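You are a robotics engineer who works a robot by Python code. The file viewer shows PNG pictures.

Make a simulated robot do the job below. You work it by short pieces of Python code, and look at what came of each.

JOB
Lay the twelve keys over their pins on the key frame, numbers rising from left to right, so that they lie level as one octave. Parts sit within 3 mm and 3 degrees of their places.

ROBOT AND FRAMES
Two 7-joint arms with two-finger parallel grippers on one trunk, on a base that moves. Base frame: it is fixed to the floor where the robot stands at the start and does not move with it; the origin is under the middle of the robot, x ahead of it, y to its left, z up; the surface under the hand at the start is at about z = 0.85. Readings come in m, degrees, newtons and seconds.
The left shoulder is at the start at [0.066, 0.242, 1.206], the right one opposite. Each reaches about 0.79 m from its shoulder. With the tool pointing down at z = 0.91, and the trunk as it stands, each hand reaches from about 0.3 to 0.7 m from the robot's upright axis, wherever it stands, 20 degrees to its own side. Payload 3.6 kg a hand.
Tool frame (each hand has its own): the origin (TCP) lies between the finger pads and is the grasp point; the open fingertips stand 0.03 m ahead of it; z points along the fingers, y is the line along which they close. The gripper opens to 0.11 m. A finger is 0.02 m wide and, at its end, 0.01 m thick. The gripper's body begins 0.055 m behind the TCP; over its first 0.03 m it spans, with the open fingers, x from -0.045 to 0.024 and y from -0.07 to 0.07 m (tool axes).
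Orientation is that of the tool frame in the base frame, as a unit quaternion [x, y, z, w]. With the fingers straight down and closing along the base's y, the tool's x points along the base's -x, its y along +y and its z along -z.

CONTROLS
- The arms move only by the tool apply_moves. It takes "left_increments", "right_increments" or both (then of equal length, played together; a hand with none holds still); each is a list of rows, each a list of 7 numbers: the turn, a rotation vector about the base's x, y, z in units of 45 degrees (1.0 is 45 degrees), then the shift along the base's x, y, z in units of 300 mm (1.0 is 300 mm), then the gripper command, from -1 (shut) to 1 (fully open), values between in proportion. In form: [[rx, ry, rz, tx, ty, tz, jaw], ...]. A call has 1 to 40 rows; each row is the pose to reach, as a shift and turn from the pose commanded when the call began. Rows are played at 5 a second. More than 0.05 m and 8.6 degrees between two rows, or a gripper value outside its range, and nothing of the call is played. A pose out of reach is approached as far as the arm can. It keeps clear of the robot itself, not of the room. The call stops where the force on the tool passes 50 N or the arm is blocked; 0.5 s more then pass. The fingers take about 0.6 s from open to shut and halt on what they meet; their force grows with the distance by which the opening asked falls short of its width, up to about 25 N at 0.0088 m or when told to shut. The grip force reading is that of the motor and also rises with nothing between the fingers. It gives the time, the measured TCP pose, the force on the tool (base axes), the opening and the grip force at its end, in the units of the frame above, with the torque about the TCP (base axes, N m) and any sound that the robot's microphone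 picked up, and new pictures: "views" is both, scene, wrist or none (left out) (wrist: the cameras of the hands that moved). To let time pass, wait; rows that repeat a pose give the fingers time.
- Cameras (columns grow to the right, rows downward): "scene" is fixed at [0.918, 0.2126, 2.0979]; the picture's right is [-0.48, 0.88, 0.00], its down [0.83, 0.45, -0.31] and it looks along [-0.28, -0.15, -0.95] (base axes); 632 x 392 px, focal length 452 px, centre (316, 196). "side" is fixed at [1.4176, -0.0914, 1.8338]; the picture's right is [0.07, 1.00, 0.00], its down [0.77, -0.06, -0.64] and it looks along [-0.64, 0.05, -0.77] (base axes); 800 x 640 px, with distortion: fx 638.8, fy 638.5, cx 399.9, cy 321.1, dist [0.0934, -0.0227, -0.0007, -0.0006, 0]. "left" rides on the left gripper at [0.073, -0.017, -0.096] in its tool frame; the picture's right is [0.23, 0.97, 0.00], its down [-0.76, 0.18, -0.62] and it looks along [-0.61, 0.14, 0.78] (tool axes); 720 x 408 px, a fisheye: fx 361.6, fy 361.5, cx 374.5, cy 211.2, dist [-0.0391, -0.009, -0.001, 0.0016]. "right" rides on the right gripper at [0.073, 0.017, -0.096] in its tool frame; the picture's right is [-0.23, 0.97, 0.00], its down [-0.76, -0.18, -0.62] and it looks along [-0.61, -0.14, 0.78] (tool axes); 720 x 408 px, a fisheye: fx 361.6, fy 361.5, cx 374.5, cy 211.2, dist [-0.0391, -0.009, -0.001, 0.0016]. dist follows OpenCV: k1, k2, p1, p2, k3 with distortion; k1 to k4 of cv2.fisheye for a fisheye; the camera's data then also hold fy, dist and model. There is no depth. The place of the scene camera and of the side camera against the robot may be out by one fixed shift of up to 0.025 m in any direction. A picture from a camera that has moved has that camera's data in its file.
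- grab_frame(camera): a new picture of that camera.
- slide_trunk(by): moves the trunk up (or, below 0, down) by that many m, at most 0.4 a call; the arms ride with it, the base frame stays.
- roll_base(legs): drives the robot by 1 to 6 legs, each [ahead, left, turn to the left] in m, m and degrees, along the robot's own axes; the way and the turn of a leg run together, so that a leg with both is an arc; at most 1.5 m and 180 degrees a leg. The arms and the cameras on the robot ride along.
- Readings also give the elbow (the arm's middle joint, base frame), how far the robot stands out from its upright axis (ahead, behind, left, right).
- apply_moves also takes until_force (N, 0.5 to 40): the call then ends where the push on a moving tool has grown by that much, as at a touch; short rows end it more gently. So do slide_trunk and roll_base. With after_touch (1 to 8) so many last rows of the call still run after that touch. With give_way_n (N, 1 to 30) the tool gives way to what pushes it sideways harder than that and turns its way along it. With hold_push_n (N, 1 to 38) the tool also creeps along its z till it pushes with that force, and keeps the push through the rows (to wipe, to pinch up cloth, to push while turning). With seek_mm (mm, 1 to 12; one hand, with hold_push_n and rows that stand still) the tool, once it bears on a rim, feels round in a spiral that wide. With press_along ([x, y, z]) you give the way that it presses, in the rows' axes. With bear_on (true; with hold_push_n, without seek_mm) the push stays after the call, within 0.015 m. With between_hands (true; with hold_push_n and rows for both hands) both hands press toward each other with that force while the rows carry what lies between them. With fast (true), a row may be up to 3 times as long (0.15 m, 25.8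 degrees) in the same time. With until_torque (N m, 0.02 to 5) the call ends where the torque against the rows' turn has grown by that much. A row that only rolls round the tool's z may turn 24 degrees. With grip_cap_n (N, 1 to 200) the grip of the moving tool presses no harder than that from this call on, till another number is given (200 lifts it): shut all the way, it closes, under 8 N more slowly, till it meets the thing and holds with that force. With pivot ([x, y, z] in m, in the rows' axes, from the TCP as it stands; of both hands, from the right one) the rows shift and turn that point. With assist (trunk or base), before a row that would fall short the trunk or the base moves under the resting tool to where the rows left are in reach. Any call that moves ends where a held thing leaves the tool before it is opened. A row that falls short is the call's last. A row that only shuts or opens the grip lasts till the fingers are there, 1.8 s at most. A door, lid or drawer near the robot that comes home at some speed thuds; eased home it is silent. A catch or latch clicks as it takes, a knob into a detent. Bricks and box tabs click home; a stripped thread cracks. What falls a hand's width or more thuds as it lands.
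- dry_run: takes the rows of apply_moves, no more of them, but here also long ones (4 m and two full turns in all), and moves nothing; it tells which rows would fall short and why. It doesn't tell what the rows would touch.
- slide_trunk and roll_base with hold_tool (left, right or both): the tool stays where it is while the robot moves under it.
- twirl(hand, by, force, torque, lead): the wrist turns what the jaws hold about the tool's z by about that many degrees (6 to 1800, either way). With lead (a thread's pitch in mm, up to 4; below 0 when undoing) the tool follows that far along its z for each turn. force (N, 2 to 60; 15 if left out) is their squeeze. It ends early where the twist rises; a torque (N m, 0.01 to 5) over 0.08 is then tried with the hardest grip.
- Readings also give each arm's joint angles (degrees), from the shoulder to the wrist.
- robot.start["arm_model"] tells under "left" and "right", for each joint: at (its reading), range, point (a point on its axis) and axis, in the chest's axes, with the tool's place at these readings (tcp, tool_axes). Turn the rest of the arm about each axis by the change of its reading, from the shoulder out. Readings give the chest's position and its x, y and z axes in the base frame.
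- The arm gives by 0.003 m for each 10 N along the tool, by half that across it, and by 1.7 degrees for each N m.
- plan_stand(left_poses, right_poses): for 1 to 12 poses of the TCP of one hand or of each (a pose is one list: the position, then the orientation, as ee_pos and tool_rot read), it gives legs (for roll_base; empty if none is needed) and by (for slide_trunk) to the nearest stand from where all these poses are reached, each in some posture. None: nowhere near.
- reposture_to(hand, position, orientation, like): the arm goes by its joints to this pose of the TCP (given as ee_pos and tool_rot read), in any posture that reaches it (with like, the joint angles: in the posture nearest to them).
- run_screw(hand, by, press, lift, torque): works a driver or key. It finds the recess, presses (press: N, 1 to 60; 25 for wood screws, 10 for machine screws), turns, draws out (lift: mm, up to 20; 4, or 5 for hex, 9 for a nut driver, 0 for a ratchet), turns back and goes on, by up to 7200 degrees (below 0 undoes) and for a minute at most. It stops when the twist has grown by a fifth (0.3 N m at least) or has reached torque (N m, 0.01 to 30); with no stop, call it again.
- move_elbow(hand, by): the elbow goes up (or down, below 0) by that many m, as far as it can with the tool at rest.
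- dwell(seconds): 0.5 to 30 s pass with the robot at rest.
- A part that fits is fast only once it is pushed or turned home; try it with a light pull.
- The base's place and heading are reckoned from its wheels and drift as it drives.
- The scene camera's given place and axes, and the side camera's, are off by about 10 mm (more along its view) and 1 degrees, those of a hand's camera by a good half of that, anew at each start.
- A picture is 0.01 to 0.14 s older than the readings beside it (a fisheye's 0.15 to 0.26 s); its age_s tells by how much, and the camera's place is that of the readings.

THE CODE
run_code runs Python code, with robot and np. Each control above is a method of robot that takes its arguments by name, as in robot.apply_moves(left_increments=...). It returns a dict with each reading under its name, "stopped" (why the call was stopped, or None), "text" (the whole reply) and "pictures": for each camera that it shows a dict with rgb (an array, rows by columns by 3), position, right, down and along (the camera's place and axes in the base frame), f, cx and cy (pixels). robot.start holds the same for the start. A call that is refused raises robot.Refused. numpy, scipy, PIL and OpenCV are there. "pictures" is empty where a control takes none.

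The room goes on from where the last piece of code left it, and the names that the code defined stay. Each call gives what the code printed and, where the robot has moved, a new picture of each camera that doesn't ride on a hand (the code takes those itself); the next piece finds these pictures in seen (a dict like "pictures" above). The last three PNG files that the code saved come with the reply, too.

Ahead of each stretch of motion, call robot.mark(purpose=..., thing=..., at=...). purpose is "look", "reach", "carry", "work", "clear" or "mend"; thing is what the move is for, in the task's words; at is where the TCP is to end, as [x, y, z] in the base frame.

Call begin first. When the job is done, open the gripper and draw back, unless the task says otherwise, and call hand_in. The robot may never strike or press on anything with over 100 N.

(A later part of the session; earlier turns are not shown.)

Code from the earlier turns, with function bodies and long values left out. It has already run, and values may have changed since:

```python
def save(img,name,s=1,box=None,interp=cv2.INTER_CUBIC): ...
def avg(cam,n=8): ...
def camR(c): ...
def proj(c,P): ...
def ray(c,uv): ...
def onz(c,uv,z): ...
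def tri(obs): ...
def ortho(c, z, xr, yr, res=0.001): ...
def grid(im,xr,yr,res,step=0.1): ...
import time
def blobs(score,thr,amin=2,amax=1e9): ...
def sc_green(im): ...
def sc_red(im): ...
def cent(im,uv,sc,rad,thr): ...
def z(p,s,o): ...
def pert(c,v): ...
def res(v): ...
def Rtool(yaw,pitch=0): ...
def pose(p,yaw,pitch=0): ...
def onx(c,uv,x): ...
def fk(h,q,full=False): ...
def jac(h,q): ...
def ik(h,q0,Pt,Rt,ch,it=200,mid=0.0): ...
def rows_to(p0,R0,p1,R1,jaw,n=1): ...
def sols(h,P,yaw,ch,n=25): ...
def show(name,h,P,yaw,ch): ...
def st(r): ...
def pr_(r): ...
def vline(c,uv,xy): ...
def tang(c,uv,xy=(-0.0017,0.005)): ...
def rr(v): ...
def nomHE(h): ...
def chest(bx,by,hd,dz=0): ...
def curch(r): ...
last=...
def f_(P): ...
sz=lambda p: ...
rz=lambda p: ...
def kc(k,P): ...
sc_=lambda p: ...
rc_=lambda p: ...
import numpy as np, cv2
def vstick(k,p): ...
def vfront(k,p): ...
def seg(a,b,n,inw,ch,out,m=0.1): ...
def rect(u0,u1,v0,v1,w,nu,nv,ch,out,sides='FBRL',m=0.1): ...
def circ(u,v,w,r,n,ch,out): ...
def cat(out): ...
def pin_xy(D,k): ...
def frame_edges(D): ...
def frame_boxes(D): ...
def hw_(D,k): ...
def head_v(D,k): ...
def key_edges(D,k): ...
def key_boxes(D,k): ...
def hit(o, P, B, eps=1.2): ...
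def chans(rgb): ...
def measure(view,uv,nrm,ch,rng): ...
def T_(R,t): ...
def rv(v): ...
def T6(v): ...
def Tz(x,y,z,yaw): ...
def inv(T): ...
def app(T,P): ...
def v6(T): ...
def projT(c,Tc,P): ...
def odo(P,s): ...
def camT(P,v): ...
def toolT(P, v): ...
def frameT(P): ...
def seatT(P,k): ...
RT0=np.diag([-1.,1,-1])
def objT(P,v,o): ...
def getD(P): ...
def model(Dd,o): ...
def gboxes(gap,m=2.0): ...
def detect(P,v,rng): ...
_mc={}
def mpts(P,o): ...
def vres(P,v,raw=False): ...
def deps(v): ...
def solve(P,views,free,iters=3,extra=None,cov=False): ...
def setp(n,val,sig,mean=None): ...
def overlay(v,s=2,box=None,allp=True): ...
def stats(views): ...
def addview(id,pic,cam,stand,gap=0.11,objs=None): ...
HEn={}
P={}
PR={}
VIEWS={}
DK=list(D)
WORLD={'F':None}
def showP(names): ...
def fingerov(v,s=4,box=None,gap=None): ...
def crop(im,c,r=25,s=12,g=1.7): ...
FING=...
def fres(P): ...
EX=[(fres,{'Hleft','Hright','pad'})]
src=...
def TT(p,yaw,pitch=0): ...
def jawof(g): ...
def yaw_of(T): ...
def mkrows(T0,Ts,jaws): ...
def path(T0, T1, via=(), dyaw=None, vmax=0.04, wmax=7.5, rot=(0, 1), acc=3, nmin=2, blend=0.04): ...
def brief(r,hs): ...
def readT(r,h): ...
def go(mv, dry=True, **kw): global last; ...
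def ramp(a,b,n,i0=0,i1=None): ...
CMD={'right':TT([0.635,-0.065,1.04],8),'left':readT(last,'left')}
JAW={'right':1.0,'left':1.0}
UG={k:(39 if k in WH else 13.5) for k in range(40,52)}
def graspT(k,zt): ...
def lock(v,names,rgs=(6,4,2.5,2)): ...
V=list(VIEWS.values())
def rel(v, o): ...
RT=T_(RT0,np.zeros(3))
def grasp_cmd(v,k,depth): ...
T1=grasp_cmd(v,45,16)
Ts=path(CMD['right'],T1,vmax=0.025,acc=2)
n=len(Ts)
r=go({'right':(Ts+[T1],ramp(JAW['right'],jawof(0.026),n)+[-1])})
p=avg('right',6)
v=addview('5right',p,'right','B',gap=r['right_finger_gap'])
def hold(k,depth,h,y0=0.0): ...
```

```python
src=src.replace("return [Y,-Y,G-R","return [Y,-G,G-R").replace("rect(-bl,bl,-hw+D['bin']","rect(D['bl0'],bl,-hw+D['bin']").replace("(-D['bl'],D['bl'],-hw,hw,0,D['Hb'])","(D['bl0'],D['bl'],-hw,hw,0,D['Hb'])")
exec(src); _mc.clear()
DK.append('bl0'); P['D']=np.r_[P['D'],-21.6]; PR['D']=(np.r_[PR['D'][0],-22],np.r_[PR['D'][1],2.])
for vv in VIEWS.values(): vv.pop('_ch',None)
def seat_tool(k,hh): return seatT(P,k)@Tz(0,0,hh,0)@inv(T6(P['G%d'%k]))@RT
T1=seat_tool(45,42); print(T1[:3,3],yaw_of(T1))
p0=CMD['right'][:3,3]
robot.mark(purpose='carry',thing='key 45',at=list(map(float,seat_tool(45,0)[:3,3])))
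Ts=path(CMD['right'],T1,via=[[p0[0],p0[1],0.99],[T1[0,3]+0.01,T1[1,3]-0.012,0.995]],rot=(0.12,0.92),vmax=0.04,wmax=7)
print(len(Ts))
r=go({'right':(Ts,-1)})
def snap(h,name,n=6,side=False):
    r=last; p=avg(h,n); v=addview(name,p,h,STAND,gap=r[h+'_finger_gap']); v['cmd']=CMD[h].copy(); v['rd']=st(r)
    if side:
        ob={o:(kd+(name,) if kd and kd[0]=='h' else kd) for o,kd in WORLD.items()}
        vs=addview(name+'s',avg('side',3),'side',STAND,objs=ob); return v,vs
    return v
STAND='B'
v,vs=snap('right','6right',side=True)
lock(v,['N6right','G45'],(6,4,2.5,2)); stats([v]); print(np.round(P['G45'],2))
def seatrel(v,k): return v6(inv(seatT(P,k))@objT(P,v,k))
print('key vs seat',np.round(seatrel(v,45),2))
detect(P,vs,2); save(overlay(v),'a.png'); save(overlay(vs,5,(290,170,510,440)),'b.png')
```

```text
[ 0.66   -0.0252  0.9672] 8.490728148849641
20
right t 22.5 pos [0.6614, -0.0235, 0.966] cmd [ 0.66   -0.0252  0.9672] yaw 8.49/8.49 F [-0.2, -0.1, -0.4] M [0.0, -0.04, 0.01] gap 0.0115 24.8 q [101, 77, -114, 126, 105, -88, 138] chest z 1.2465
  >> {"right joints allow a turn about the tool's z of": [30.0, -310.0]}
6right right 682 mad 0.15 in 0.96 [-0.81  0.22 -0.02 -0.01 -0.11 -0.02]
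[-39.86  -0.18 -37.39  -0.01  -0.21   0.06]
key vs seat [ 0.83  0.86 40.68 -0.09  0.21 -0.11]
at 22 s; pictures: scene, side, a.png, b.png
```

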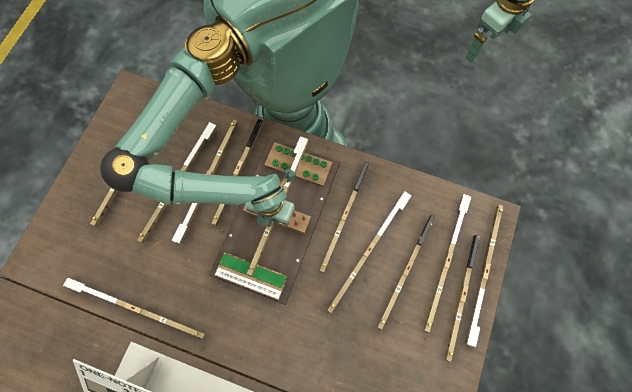

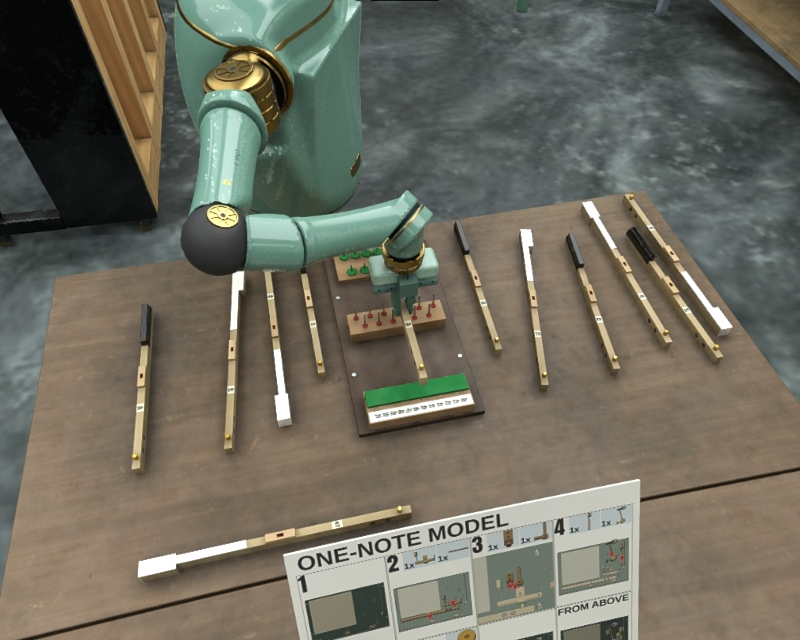

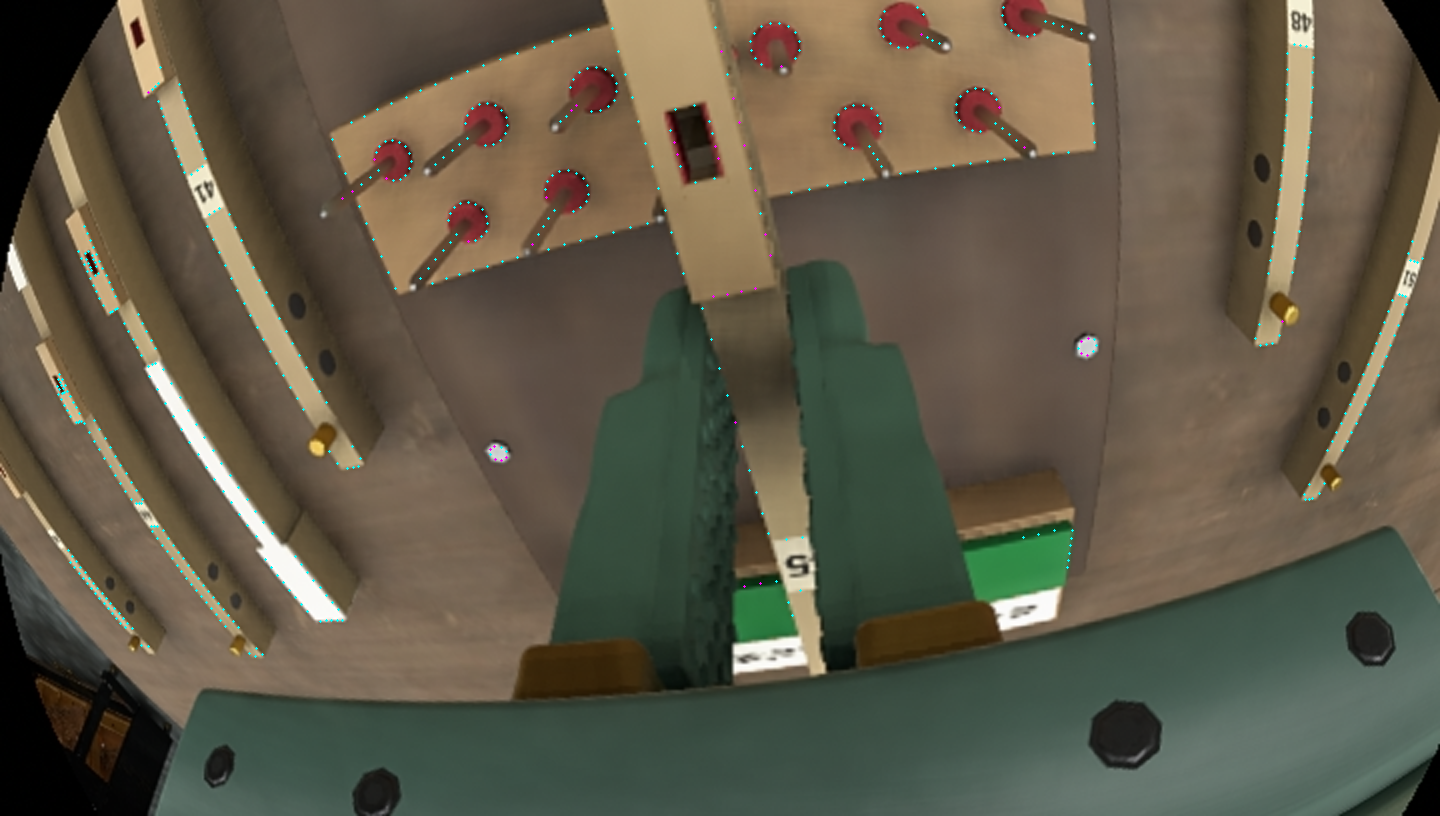

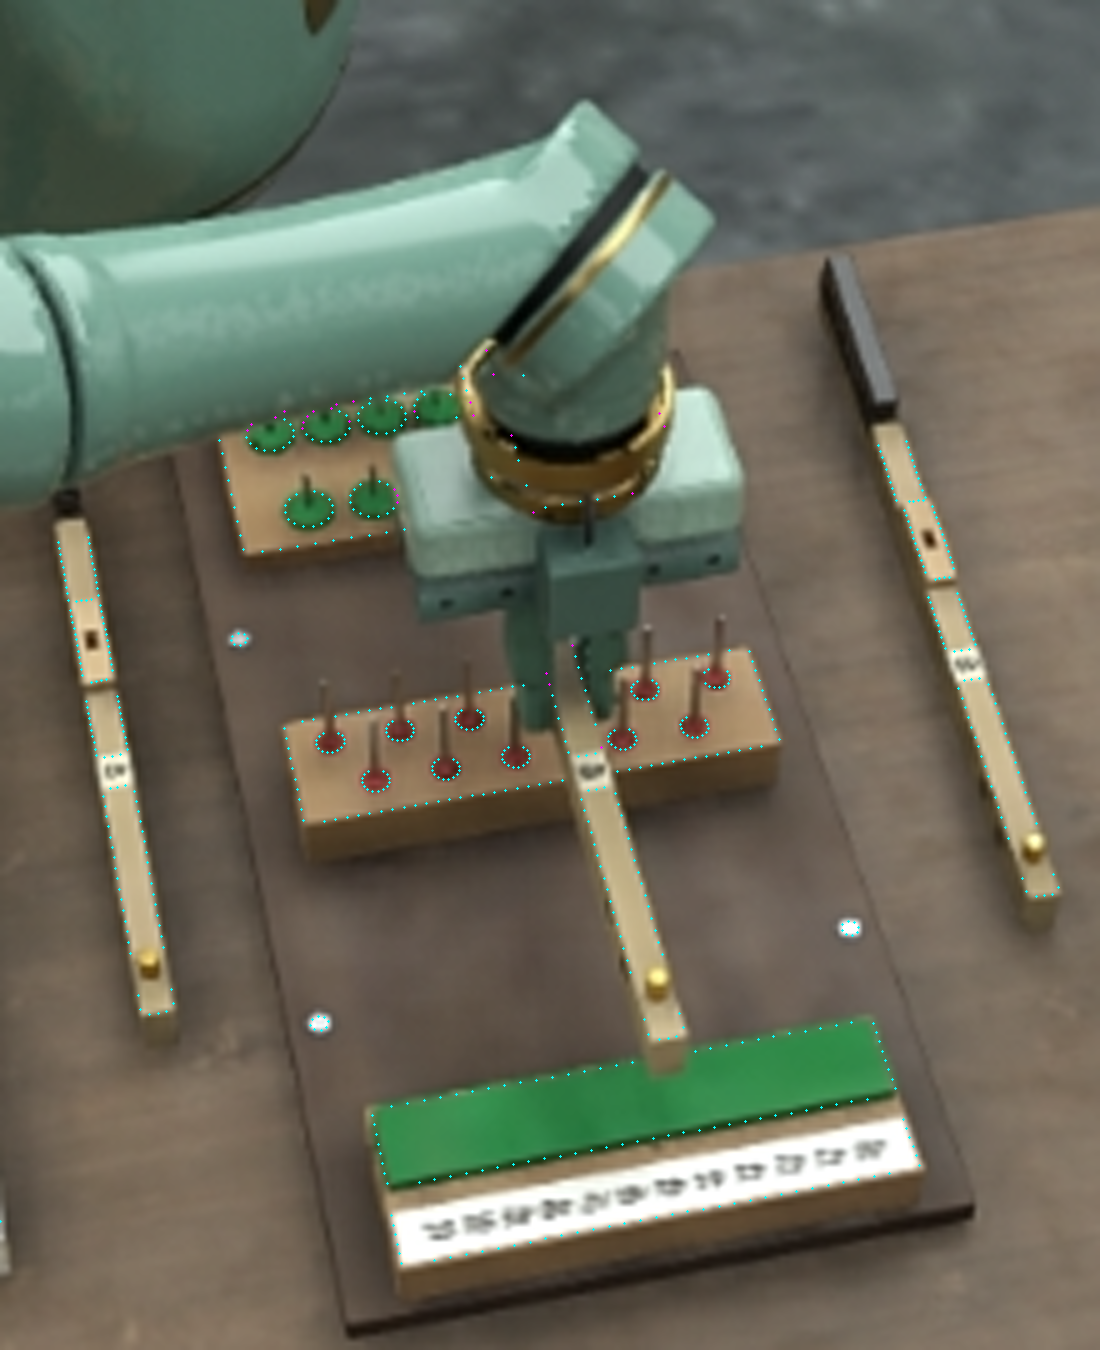

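```python
def snapfixed(name,cam):
    ob={o:(kd+(name,) if kd and kd[0]=='h' else kd) for o,kd in WORLD.items()}
    return addview(name+cam,avg(cam,3),cam,STAND,objs=ob)
vc=snapfixed('6right','scene')
V=list(VIEWS.values())
for vv in V: detect(P,vv,2.0)
t0=time.time(); sd=solve(P,V,list(P),3,extra=EX,cov=True); print(time.time()-t0); stats(V)
showP(['D','F','zt','Hright','G45','Eright'])
print('key vs seat',np.round(seatrel(v,45),2))
for vv in (v,vs,vc):
    I,uv,n,wt,ch_=vv['meas'][45]; p=mpts(P,45)[I]; e=((projT(vv['pic'],camT(P,vv),app(objT(P,vv,45),p))-uv)*n).sum(1)-P['E'+vv['cam']][ch_]
    print(vv['id'],[(int(a[0]*1000),int(round(a[1]*1000)),round(float(b),1)) for a,b in zip(p,e)])
save(overlay(vc,6,(230,120,350,300)),'a.png')
```

```text
7.165265321731567
0side side 2327 mad 0.10 in 1.00 
0scene scene 2349 mad 0.09 in 1.00 
0left left 1569 mad 0.14 in 0.99 [-0.16 -0.45 -0.1  -0.03  0.11 -0.12]
0right right 1277 mad 0.15 in 0.99 [ 0.31  0.14  0.32 -0.09 -0.09  0.19]
1right right 1465 mad 0.13 in 0.99 [ 0.29 -0.04 -0.12 -0.03 -0.03 -0.14]
1left left 462 mad 0.12 in 1.00 [-0.3   0.41 -0.57  0.03 -0.18  0.02]
2right right 1210 mad 0.11 in 0.99 [ 0.84  0.46  1.48  0.04 -0.16 -0.11]
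3right right 974 mad 0.12 in 0.99 [-0.11  0.04  0.39 -0.32  0.35 -0.06]
4right right 309 mad 0.13 in 0.99 [-0.86  0.69  0.37  0.15  0.07 -0.18]
5right right 116 mad 0.12 in 1.00 [ 0.94  0.38 -0.31  0.09  0.14  0.11]
6right right 682 mad 0.14 in 0.97 [-0.55  0.02 -0.16 -0.02 -0.1  -0.03]
6rights side 2059 mad 0.10 in 0.99 
6rightscene scene 1903 mad 0.11 in 0.97 
{'p': (23.54, 0.02), 'ub': (22.0, 0.03), 'ugw': (-177.61, 0.15), 'ugb': (-131.74, 0.12), 'wg': (-10.65, 0.09), 'rg': (9.86, 0.11), 'rr': (5.35, 0.03), 'fr0': (-193.35, 0.17), 'fr1': (-116.34, 0.11), 'rw': (91.55, 0.08), 'frw': (-14.87, 0.11), 'br0': (-13.73, 0.04), 'br1': (35.56, 0.05), 'brw': (-1.84, 0.07), 'fe0': (166.31, 0.22), 'fe1': (198.0, 0.2), 'few': (90.01, 0.13), 'fez': (-0.26, 0.1), 'st0': (205.0, 2.0), 'st1': (226.09, 0.19), 'stw': (90.36, 0.1), 'stz': (-4.46, 0.09), 'sc0': (-80.13, 0.13), 'sc1': (109.56, 0.13), 'scv': (99.89, 0.1), 'scz': (-24.31, 0.12), 'scr': (3.25, 0.05), 'hwC': (5.98, 0.02), 'hwF': (5.97, 0.02), 'hh': (11.07, 0.03), 'H': (24.0, 0.0), 'Hb': (30.04, 0.03), 'Hi': (25.6, 0.04), 'bl': (21.72, 0.05), 'bin': (0.1, 0.01), 'sl': (5.02, 0.04), 'sw': (2.59, 0.03), 'lb0': (77.22, 0.09), 'lb1': (92.76, 0.1), 'tail': (199.61, 0.17), 'hd0': (-200.68, 0.17), 'hd1': (-149.09, 2.0), 'iv1': (-50.21, 0.09), 'sh0': (-170.0, 2.0), 'sh1': (-74.01, 2.0), 'bl0': (-21.46, 0.07)}
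F [621.14 -35.88 887.57   8.68] [0.32 0.31 0.62 0.05]
zt [847.2] [0.62]
Hright [-4.16 -1.55 18.44  0.53  0.77 -0.31] [0.14 0.3  0.49 0.05 0.05 0.05]
G45 [-40.04  -0.11 -37.26  -0.03  -0.01   0.11] [0.23 0.13 0.55 0.18 0.1  0.06]
Eright [ 0.15 -0.2   0.11  0.03  0.    0.35 -0.52] [0.01 0.06 0.09 0.03 0.   0.02 0.11]
key vs seat [ 0.61  0.89 41.01 -0.11  0.41 -0.02]
6right [(21, -3, -0.1), (21, -1, 0.3), (21, 1, 0.4), (21, 3, 0.3), (-17, -6, -0.2), (-13, -6, -0.1), (-10, -6, 0.1), (-7, -6, 0.0), (-4, -6, 0.0), (-1, -6, -0.3), (1, -6, -0.3), (4, -6, -0.4), (7, -6, 0.1), (11, -6, 0.2), (14, -6, -0.2), (17, -6, -0.0), (-13, 6, 0.2), (-10, 6, -1.1), (-7, 6, -0.4), (-4, 6, -1.3), (-1, 6, -1.5), (1, 6, -1.2), (4, 6, -0.1), (7, 6, -1.3), (11, 6, 0.1), (14, 6, -0.8), (17, 6, -1.1), (-5, -1, 0.3), (-5, 1, -0.1), (5, -1, -0.3), (5, 1, -0.1), (-2, -3, -0.9), (0, -3, 0.1), (0, -3, 0.5), (2, -3, -0.2), (-2, 3, -0.3), (0, 3, -0.0), (0, 3, 0.3), (2, 3, 0.3), (26, -6, 0.6), (31, -6, 0.4), (37, -6, -0.0), (42, -6, 0.5), (47, -6, -0.5), (53, -6, 0.4), (58, -6, 0.4), (63, -6, 0.4), (69, -6, 0.6), (74, -6, 0.4), (96, -6, 0.1), (101, -6, 0.4), (77, -3, -0.0), (77, 0, 0.1), (92, -3, -0.2)]
6rights [(37, -6, -1.8), (42, -6, -1.1), (47, -6, -0.4), (53, -6, -0.1), (58, -6, 0.0), (63, -6, 0.0), (69, -6, 0.1), (74, -6, -0.1), (26, 6, 0.9), (31, 6, -0.1), (37, 6, -0.4), (42, 6, -0.3), (47, 6, -0.3), (53, 6, 0.1), (58, 6, 0.2), (63, 6, 0.1), (74, 6, 1.2), (96, -6, 0.1), (101, -6, 0.1), (106, -6, -0.0), (111, -6, -0.1), (116, -6, -0.1), (121, -6, 0.0), (126, -6, 0.1), (131, -6, -0.1), (136, -6, -0.1), (141, -6, -0.0), (146, -6, 0.0), (151, -6, 0.1), (156, -6, 0.1), (161, -6, -0.1), (166, -6, 0.1), (171, -6, 0.1), (96, 6, -0.0), (101, 6, 0.0), (106, 6, 0.2), (111, 6, 0.1), (116, 6, 0.1), (121, 6, 0.1),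 (126, 6, -0.1), (131, 6, 0.0), (136, 6, 0.1), (141, 6, 0.0), (146, 6, 0.1), (151, 6, 0.0), (156, 6, -0.1), (161, 6, 0.0), (166, 6, 0.1), (77, -3, 0.1), (77, 0, 0.1), (77, 3, 0.0), (92, -3, -0.3), (92, 0, -0.2), (92, 3, -0.4), (199, -3, 0.0), (199, 0, 0.1), (199, 3, 0.2), (190, -6, -0.1), (196, -6, -0.1), (190, 6, 0.1), (196, 6, 0.1), (-121, -6, -0.1), (-115, -6, 0.1), (-108, -6, 0.5), (-101, -6, 1.0), (-94, -6, 0.8), (-60, -6, 0.0), (-128, 6, -0.7), (-115, 6, -0.6), (-81, 6, -1.9), (-74, 6, -0.3), (-67, 6, 0.3), (-54, 6, 0.3), (-41, 6, -1.3)]
6rightscene [(21, -1, -1.0), (21, 1, -1.7), (21, 3, 1.4), (1, 6, -1.0), (4, 6, -0.8), (7, 6, -0.9), (11, 6, -1.1), (14, 6, -1.5), (17, 6, -2.0), (26, -6, -1.3), (31, -6, 0.7), (37, -6, -2.2), (42, -6, 0.6), (69, -6, -0.0), (74, -6, -0.0), (26, 6, -1.9), (42, 6, -1.2), (53, 6, 0.3), (58, 6, 1.4), (63, 6, 1.0), (69, 6, 0.3), (74, 6, 0.1), (96, -6, 0.2), (101, -6, -0.0), (106, -6, -0.0), (111, -6, 0.1), (116, -6, 0.2), (121, -6, -0.0), (126, -6, 0.0), (131, -6, 0.1), (136, -6, -0.1), (141, -6, -0.0), (146, -6, 0.1), (151, -6, 0.2), (156, -6, -0.0), (161, -6, 0.1), (166, -6, 0.1), (171, -6, -0.1), (96, 6, -0.1), (101, 6, 0.1), (106, 6, -0.0), (111, 6, 0.1), (116, 6, 0.1), (121, 6, 0.1), (126, 6, -0.1), (131, 6, 0.1), (136, 6, 0.0), (141, 6, -0.0), (146, 6, 0.2), (151, 6, 0.3), (156, 6, 0.2), (161, 6, -0.0), (166, 6, 0.2), (171, 6, -0.1), (77, -3, 0.0), (77, 0, -0.0), (77, 3, -0.1), (92, -3, -0.1), (92, 0, -0.0), (92, 3, -0.2), (199, -3, -0.2), (199, 0, -0.0), (199, 3, 0.0), (190, -6, 0.0), (196, -6, 0.1), (190, 6, -0.1), (196, 6, 0.1), (-200, -13, 0.1), (-200, -9, 0.2), (-200, -5, 0.1), (-200, -1, 0.2), (-200, 3, 0.1), (-192, -16, 0.0), (-187, -16, 0.0), (-182, -16, 0.1), (-177, -16, 0.1), (-172, -16, -0.1), (-167, -16, 0.1), (-161, -16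, 0.2), (-156, -16, 0.1), (-192, 6, 0.2), (-187, 6, 0.2), (-182, 6, 0.1), (-177, 6, 0.1), (-172, 6, 0.2), (-167, 6, 0.2), (-161, 6, 0.0), (-156, 6, 0.0), (-50, -3, -0.3), (-50, 0, -0.4), (-50, 3, -0.2), (-142, -6, 0.2), (-135, -6, 0.0), (-128, -6, -0.0), (-121, -6, 0.1), (-115, -6, -0.0), (-108, -6, -0.0), (-67, -6, 0.3), (-60, -6, -1.2), (-54, -6, -0.7), (-142, 6, 0.0), (-135, 6, -0.1), (-128, 6, -0.1), (-121, 6, -0.2), (-115, 6, -0.2), (-108, 6, -0.1), (-101, 6, -0.1), (-67, 6, 0.7), (-60, 6, 0.0), (-54, 6, 0.1), (-45, -6, -1.6), (-41, -6, 1.9), (-37, -6, -1.4), (-45, 6, 0.1), (-41, 6, 0.4), (-37, 6, 0.6)]
at 22 s; pictures: a.png
```

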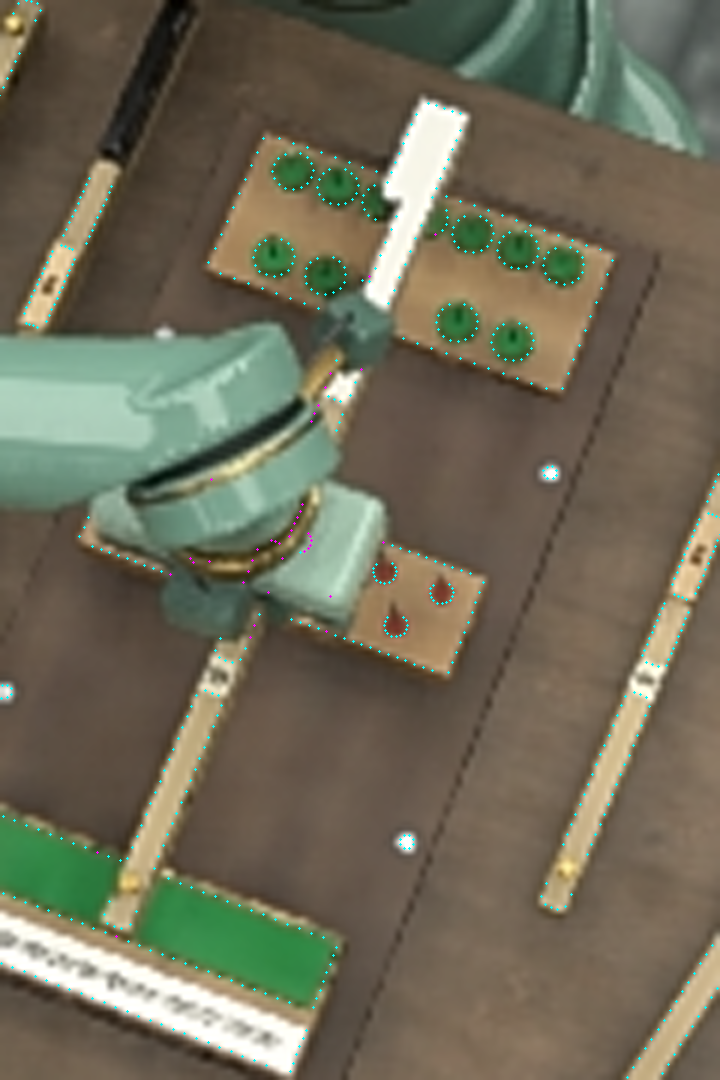

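```python
def cmd_for(v,k,hh,extra=(0,0,0,0,0)):
    # commanded tool pose that puts the key hh mm over its seat, from what view v measured
    err=toolT(P,v)@inv(v['cmd'])          # true = err * cmd
    want=seatT(P,k)@T6([extra[0],extra[1],hh,extra[2],extra[3],extra[4]])@inv(T6(P['G%d'%k]))@RT
    cur=toolT(P,v); T=v['cmd'].copy()
    Ro=odo(P,v['stand'])[:3,:3]
    T[:3,3]+=Ro.T@(want[:3,3]-cur[:3,3]); T[:3,:3]=Ro.T@want[:3,:3]@cur[:3,:3].T@Ro@T[:3,:3]
    return T
Ts=[cmd_for(v,45,hh) for hh in (39.5,37,34,31,27,23,19,16)]
r=go({'right':(Ts,-1)},until_force=5)
def check(h,name,k,fixed=True):
    v=snap(h,name); vs=[snapfixed(name,c) for c in ('side','scene')] if fixed else []
    fr=['N'+name,'G%d'%k]
    lock(v,fr,(5,3,2))
    for it in range(2):
        for vv in vs: detect(P,vv,2 if it==0 else 1.3)
        solve(P,[v]+vs,fr,3)
    stats([v]); print('G',np.round(P['G%d'%k],2),'key vs seat',np.round(seatrel(v,k),2)); return v
setp('G45a',P['G45'],[2,1.5,1.0,0.2,0.4,0.4],PR['G45'][0])
for vv in VIEWS.values():
    kd=vv['objs'].get(45)
    if kd and kd[1]=='G45': vv['objs'][45]=(kd[0],'G45a')+kd[2:]
v=check('right','7right',45); save(overlay(v),'a.png')
```

```text
right t 24.5 pos [0.6605, -0.0237, 0.9411] cmd [ 0.6593 -0.0262  0.9424] yaw 8.38/8.51 F [-0.3, 3.0, -0.3] M [0.02, 0.04, -0.11] gap 0.0115 25.3 q [97, 76, -115, 125, 100, -83, 138] chest z 1.2465
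  >> {"right joints allow a turn about the tool's z of": [30.0, -310.0]}
7right right 580 mad 0.14 in 0.96 [ 0.68  0.97 -1.   -0.06 -0.12  0.03]
G [-40.09  -0.08 -37.29  -0.04   0.1   -0.04] key vs seat [ 0.01 -0.21 18.06  0.22  0.09 -0.37]
at 25 s; pictures: scene, side, a.png
```

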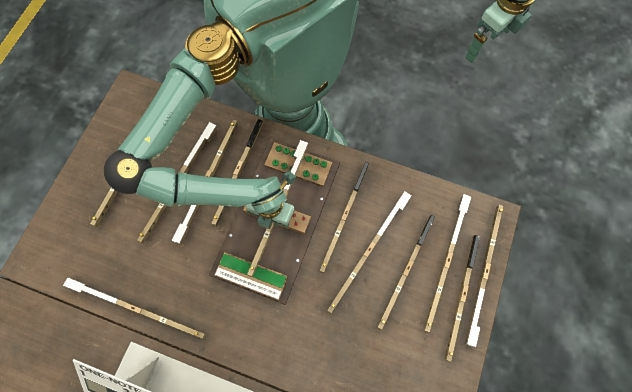

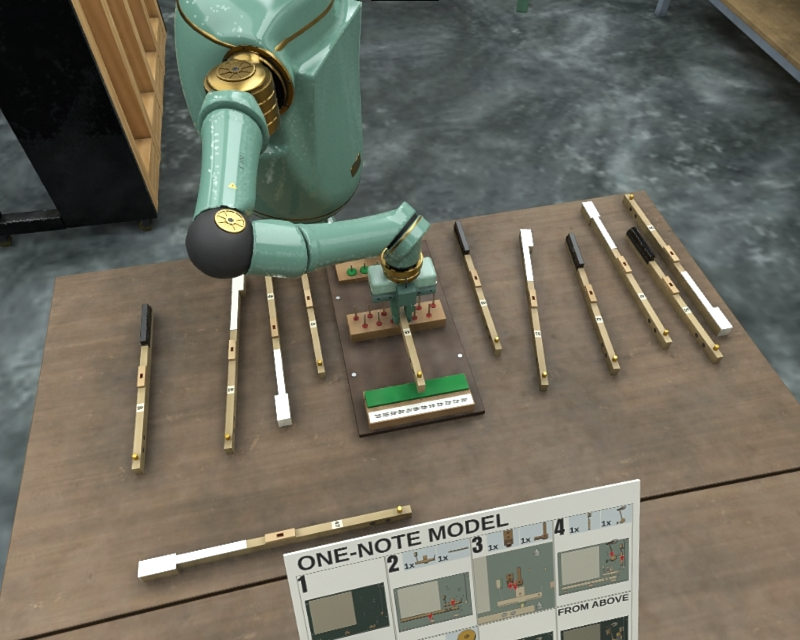

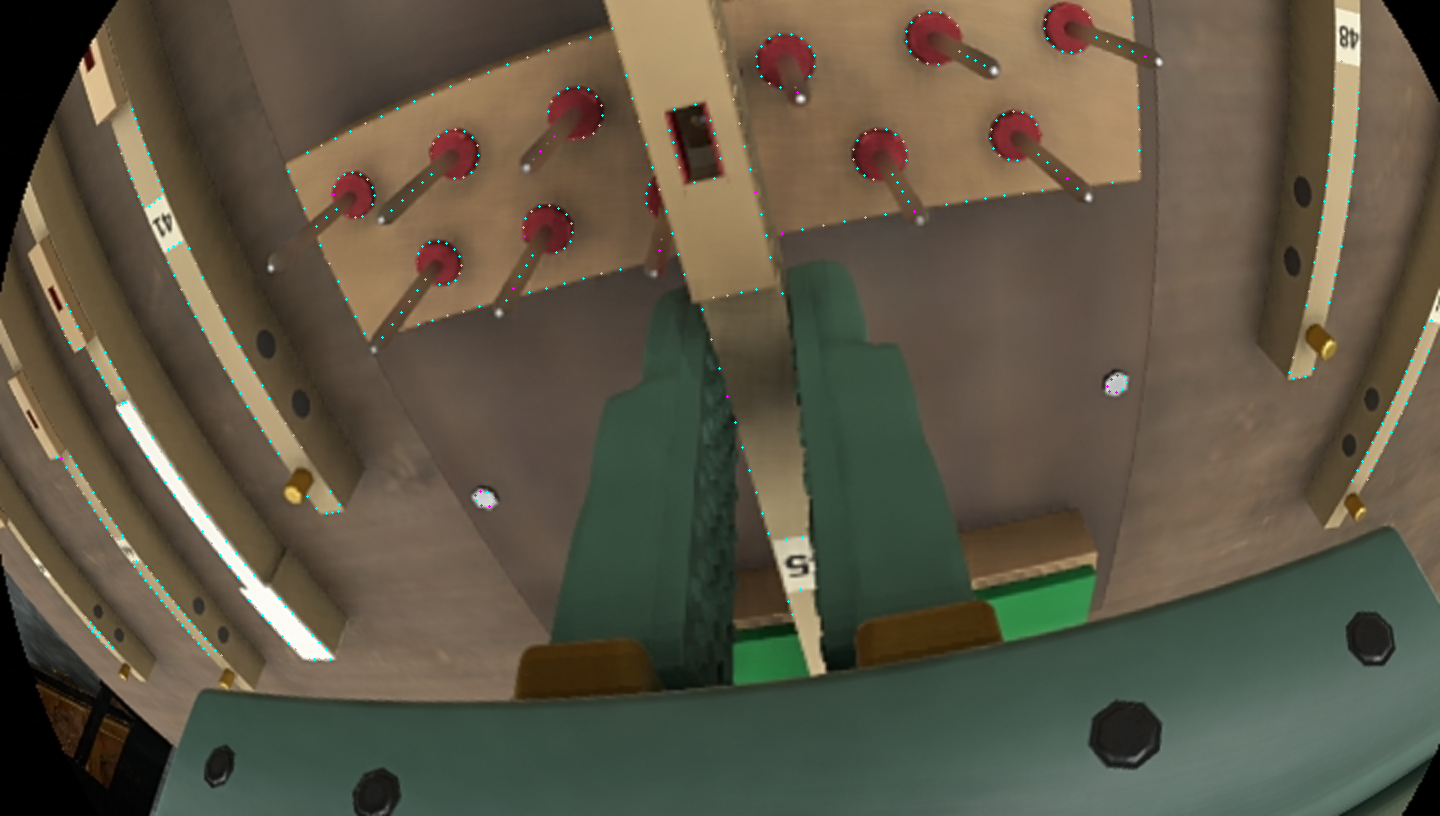

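```python
g=robot.grab_frame(camera='right'); print(g['text'],g['taken'],g['pictures']['right']['age_s'])
print('pic vs cmd 6',np.round(v6(inv(VIEWS['6right']['cmd']@RT)@VIEWS['6right']['T']@inv(HEn['right'])@RT),2))
print('pic vs cmd 7',np.round(v6(inv(v['cmd']@RT)@v['T']@inv(HEn['right'])@RT),2))
r=robot.dwell(seconds=0.5); last=r; brief(r,['right'])
v8=check('right','8right',45)
print('pic vs cmd 8',np.round(v6(inv(v8['cmd']@RT)@v8['T']@inv(HEn['right'])@RT),2))
for n in ['4right','5right','6right','7right','8right']:
    vv=VIEWS[n]; print(n,'true vs cmd',np.round(v6(inv(vv['cmd']@RT)@toolT(P,vv)@RT),2))
```

```text
taken  0.179
pic vs cmd 6 [ 1.1   2.   -1.76  0.02  0.13  0.1 ]
pic vs cmd 7 [ 0.58  0.36 -0.97  0.23  0.16 -0.07]
right t 25.0 pos [0.6605, -0.0237, 0.941] cmd [ 0.6593 -0.0262  0.9424] yaw 8.38/8.51 F [0.8, 2.2, 0.1] M [0.05, 0.0, -0.11] gap 0.0115 24.9 q [97, 76, -115, 125, 100, -83, 138] chest z 1.2465
  >> {'left_mean force': [0.17, 0.02, 0.15], 'right_mean force': [-0.36, 2.98, 0.1]}
8right right 574 mad 0.14 in 0.95 [ 0.68  0.31 -0.39 -0.07 -0.15  0.03]
G [-40.12  -0.06 -37.17  -0.03   0.08  -0.03] key vs seat [-0.17 -0.23 17.2   0.19  0.08 -0.39]
pic vs cmd 8 [ 0.58  0.36 -1.08  0.23  0.16 -0.07]
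4right true vs cmd [-0.83 -0.07  0.2  -0.16  0.01  0.24]
5right true vs cmd [ 0.31 -0.32 -0.61  0.31  0.    0.07]
6right true vs cmd [ 0.88  1.28 -1.59 -0.07  0.13  0.06]
7right true vs cmd [ 0.92  0.73  0.49  0.15  0.12 -0.17]
8right true vs cmd [ 0.77  0.69 -0.49  0.12  0.12 -0.19]
at 25 s; pictures: scene, side
```

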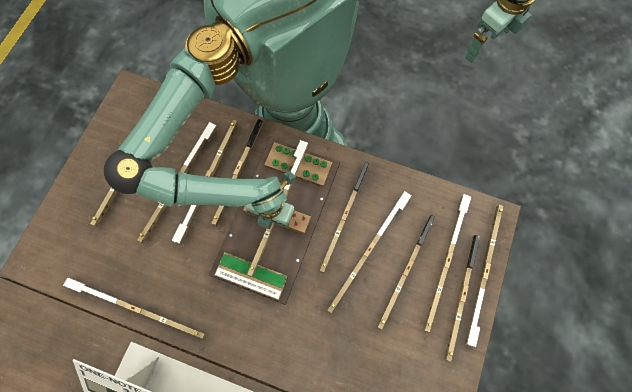

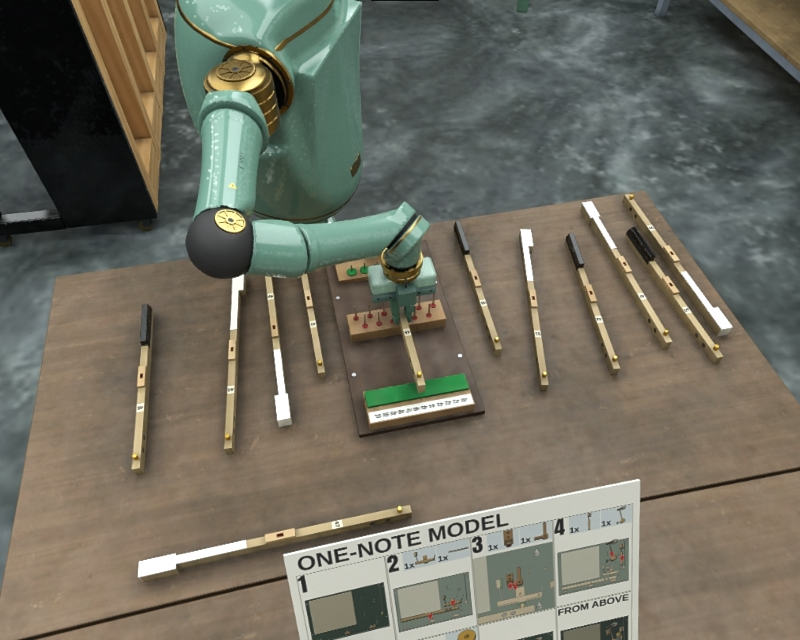

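```python
def shift(T,du=0,dv=0,dz=0,dyaw=0):
    T=T.copy(); y=np.radians(yaw_of(T)); T[:3,3]+=np.array([du*np.cos(y)-dv*np.sin(y),du*np.sin(y)+dv*np.cos(y),dz])*1e-3; T[:3,:3]=rv([0,0,dyaw])@T[:3,:3]; return T
c=CMD['right']
Ts=[shift(c,0.1,0.9,-2,0.08),shift(c,0.1,0.9,-4.5,0.08),shift(c,0.1,0.9,-6,0.08)]; Ts+=[Ts[-1]]*2
r=go({'right':(Ts,-1)},until_force=5)
v=check('right','9right',45); print('true vs cmd',np.round(v6(inv(v['cmd']@RT)@toolT(P,v)@RT),2))
```

```text
right t 26.2 pos [0.6612, -0.0252, 0.9353] cmd [ 0.6593 -0.0253  0.9364] yaw 8.38/8.59 F [-1.1, 2.8, -0.6] M [0.05, 0.03, -0.1] gap 0.0115 25.2 q [96, 76, -115, 125, 99, -82, 138] chest z 1.2465
  >> {'left_mean force': [0.06, 0.63, -0.11], 'right_mean force': [-0.13, 2.23, 0.17], "right joints allow a turn about the tool's z of": [30.0, -310.0]}
9right right 548 mad 0.17 in 0.95 [-1.22  0.05  0.71  0.03 -0.01 -0.09]
G [-40.05  -0.09 -37.31  -0.07   0.    -0.03] key vs seat [ 0.13 -0.24 11.24  0.15 -0.   -0.39]
true vs cmd [ 0.9  -0.19 -0.31  0.12  0.11 -0.28]
at 26 s; pictures: scene, side
```

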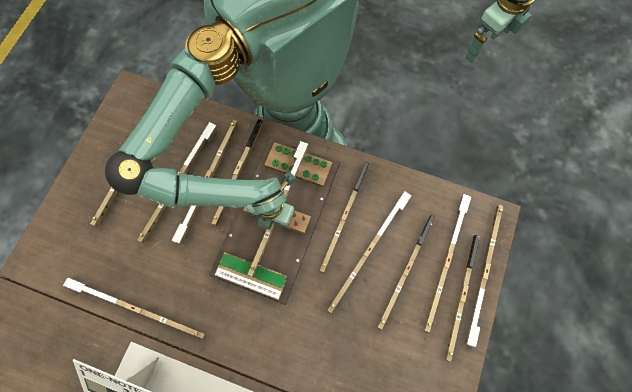

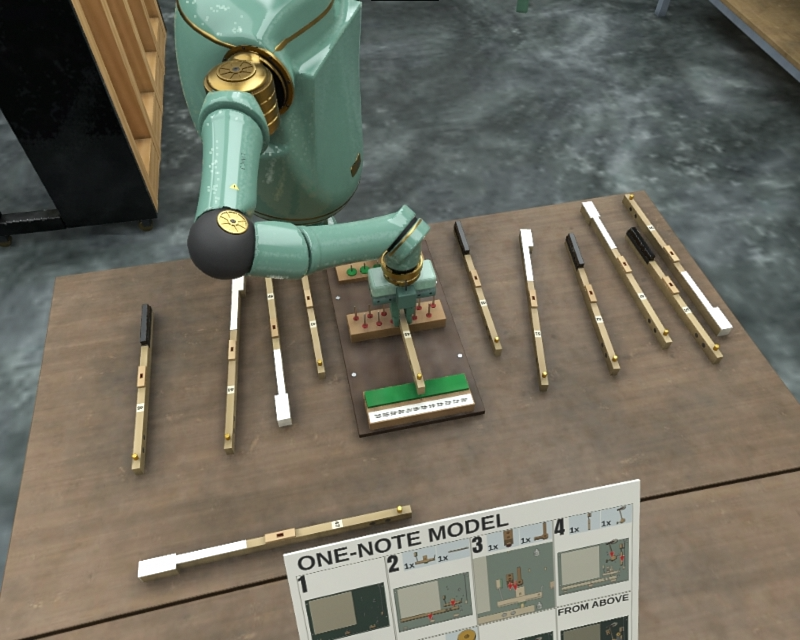

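```python
c=CMD['right']
Ts=[shift(c,0,1.0,-1,0.05)]*4
r=go({'right':(Ts,-1)})
v=check('right','10right',45); print('true vs cmd',np.round(v6(inv(v['cmd']@RT)@toolT(P,v)@RT),2))
for n in ['6right','8right','9right','10right']: print(VIEWS[n]['rd']['right_joint angles'],VIEWS[n]['rd']['chest position'])
```

```text
right t 27.1 pos [0.6606, -0.0245, 0.9348] cmd [ 0.6591 -0.0243  0.9354] yaw 8.49/8.64 F [-0.8, 0.3, -1.1] M [0.03, -0.02, 0.01] gap 0.0115 24.8 q [96, 76, -115, 124, 99, -82, 138] chest z 1.2465
  >> {'left_mean force': [-0.05, -0.14, -0.07], 'right_mean force': [0.04, 0.2, -1.14], "right joints allow a turn about the tool's z of": [30.0, -310.0]}
10right right 547 mad 0.16 in 0.94 [ 0.19  0.21 -0.84 -0.05 -0.06 -0.05]
G [-40.03  -0.1  -37.35  -0.08  -0.02  -0.03] key vs seat [ 0.45 -0.27 10.29  0.02 -0.09 -0.21]
true vs cmd [ 1.17 -1.   -0.17 -0.    0.05 -0.14]
[100.7, 77.0, -114.1, 126.0, 105.4, -87.6, 138.0] [0.2316, -0.2055, 1.2465]
[97.0, 76.1, -115.0, 125.1, 99.9, -83.3, 137.8] [0.2316, -0.2053, 1.2465]
[96.1, 75.7, -115.2, 124.6, 98.9, -82.2, 137.6] [0.2316, -0.2053, 1.2465]
[96.0, 75.5, -115.3, 124.4, 98.8, -82.2, 137.5] [0.2317, -0.2056, 1.2465]
at 27 s; pictures: scene, side
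```

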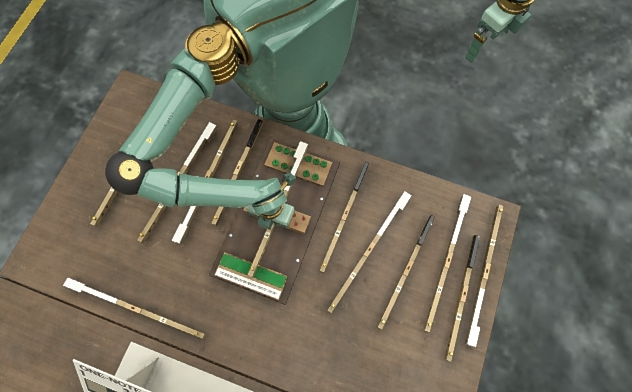

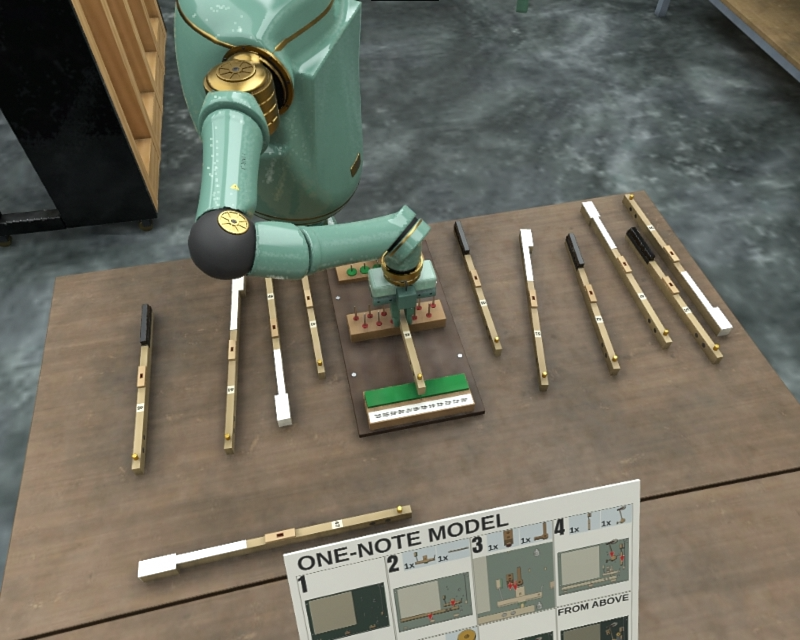

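```python
c=CMD['right']
Ts=[shift(c,-0.3,0.15,-d,0.15) for d in (1.5,3.5,6,8,9.5,10.5)]; Ts+=[Ts[-1]]*2
r=go({'right':(Ts,-1)},until_force=4)
v=check('right','11right',45); print('true vs cmd',np.round(v6(inv(v['cmd']@RT)@toolT(P,v)@RT),2)); save(overlay(v),'a.png')
```

```text
right t 28.9 pos [0.6601, -0.024, 0.9263] cmd [ 0.6588 -0.0242  0.9249] yaw 8.49/8.79 F [-0.5, 0.2, -0.3] M [0.0, 0.0, -0.01] gap 0.0115 24.5 q [94, 75, -116, 124, 97, -80, 137] chest z 1.2465
  >> {'left_mean force': [-0.1, -0.07, 0.47], 'right_mean force': [0.75, -0.25, -1.3], "right joints allow a turn about the tool's z of": [30.0, -310.0]}
11right right 496 mad 0.20 in 0.92 [-0.49 -0.61 -0.03 -0.03 -0.09 -0.12]
G [-40.1   -0.08 -37.19  -0.03   0.07  -0.03] key vs seat [-0.35  0.24  0.57  0.08  0.05 -0.17]
true vs cmd [ 0.77 -0.65  0.41  0.01  0.1  -0.25]
at 29 s; pictures: scene, side, a.png
```

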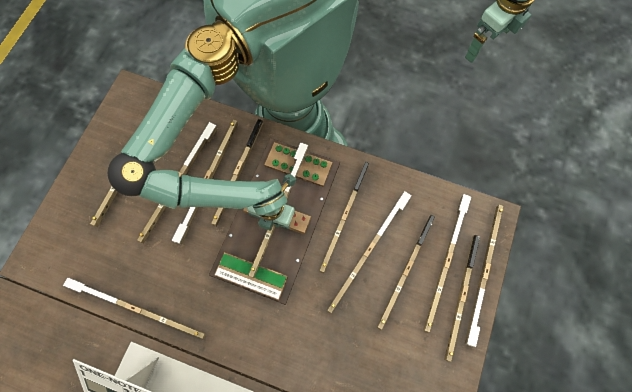

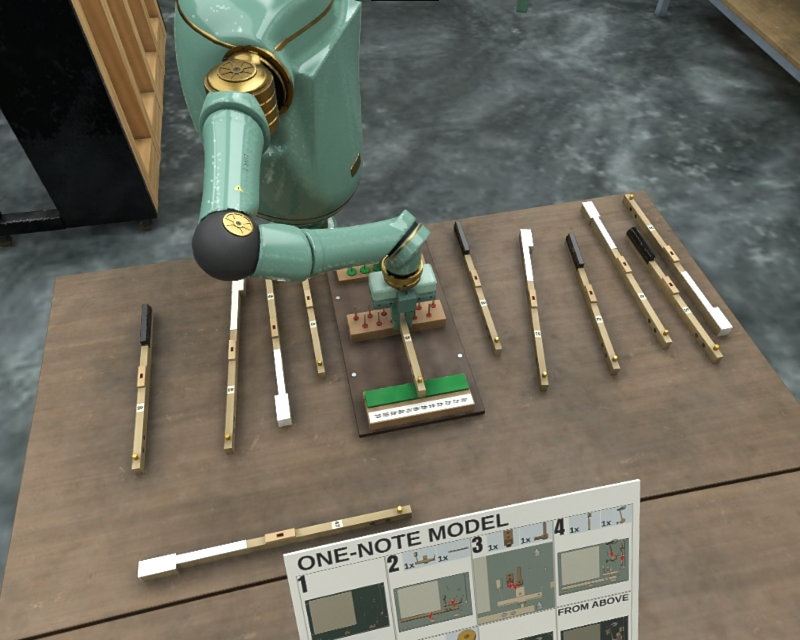

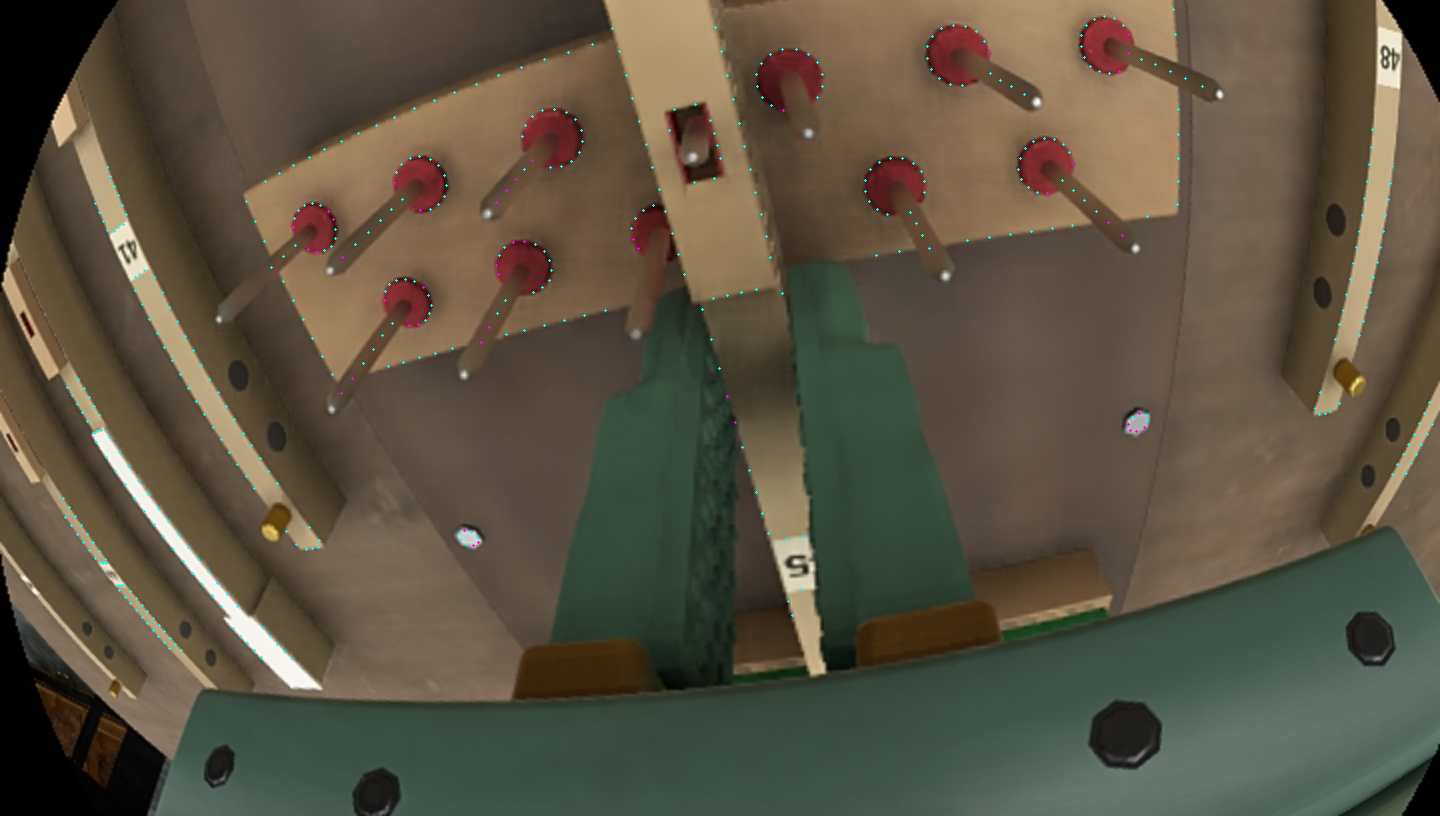

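```python
def cam_of(id):
    v=VIEWS[id]; c=dict(v['pic']); T=camT(P,v); c['position']=T[:3,3]; c['right'],c['down'],c['along']=T[:3,:3].T; return c
print('sign top',tri([(cam_of('0side'),z((568,1108),2,(0,0))),(cam_of('0scene'),z((183,899),2.5,(0,0)))]))
def freeze(k,tag):   # keep old views' held pose under its own name
    n='G%d%s'%(k,tag); P[n]=P['G%d'%k].copy(); PR[n]=PR['G%d'%k]
    for vv in VIEWS.values():
        kd=vv['objs'].get(k)
        if kd and kd[1]=='G%d'%k: vv['objs'][k]=(kd[0],n)+kd[2:]
def seated(k):
    setp('S%d'%k,np.zeros(6),[1,1,3,1,1,0.5]); WORLD[k]=('s','S%d'%k)
robot.mark(purpose='clear',thing='key 45',at=list(map(float,shift(CMD['right'],dz=45)[:3,3])))
c=CMD['right']
r=go({'right':([c,shift(c,dz=6),shift(c,dz=22),shift(c,dz=45)],jawof(0.019))})
seated(45)
T1=graspT(47,0.935); p0=CMD['right'][:3,3]
Ts=path(CMD['right'],T1,via=[[p0[0]+0.02,p0[1]-0.01,1.0],[T1[0,3],T1[1,3],1.0]],rot=(0.03,0.85),blend=0.03); Ts+=[T1]*2
d=robot.dry_run(right_increments=mkrows(CMD['right'],Ts,[0]*len(Ts))); print(d['text'],len(Ts))
Tg=graspT(47,0.885); d=robot.dry_run(right_increments=mkrows(CMD['right'],Ts+[Tg],[0]*(len(Ts)+1))); print(d['text'])
v=snap('right','12right'); vs=[snapfixed('12right',c) for c in ('side','scene')]
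lock(v,['N12right','S45'],(6,4,2.5,2))
for vv in vs: detect(P,vv,2)
solve(P,[v]+vs,['N12right','S45'],3); stats([v]); print('seated',np.round(P['S45'],2)); save(overlay(v),'a.png')
```

```text
sign top [ 1.1492 -0.1867  1.115 ]
right t 30.4 pos [0.6579, -0.0236, 0.9704] cmd [ 0.6588 -0.0242  0.9699] yaw 8.49/8.79 F [0.4, 0.8, -0.3] M [-0.02, 0.0, 0.0] gap 0.0193 0.0 q [100, 77, -112, 127, 106, -89, 139] chest z 1.2465
  >> {"right joints allow a turn about the tool's z of": [30.0, -310.0]}
every row is in reach 19
every row is in reach
12right right 737 mad 0.14 in 0.98 [ 0.79 -0.87  3.96 -0.02  0.04  0.09]
seated [-0.14 -0.08 -0.53 -0.69 -0.11 -0.07]
at 30 s; pictures: scene, side, a.png
```

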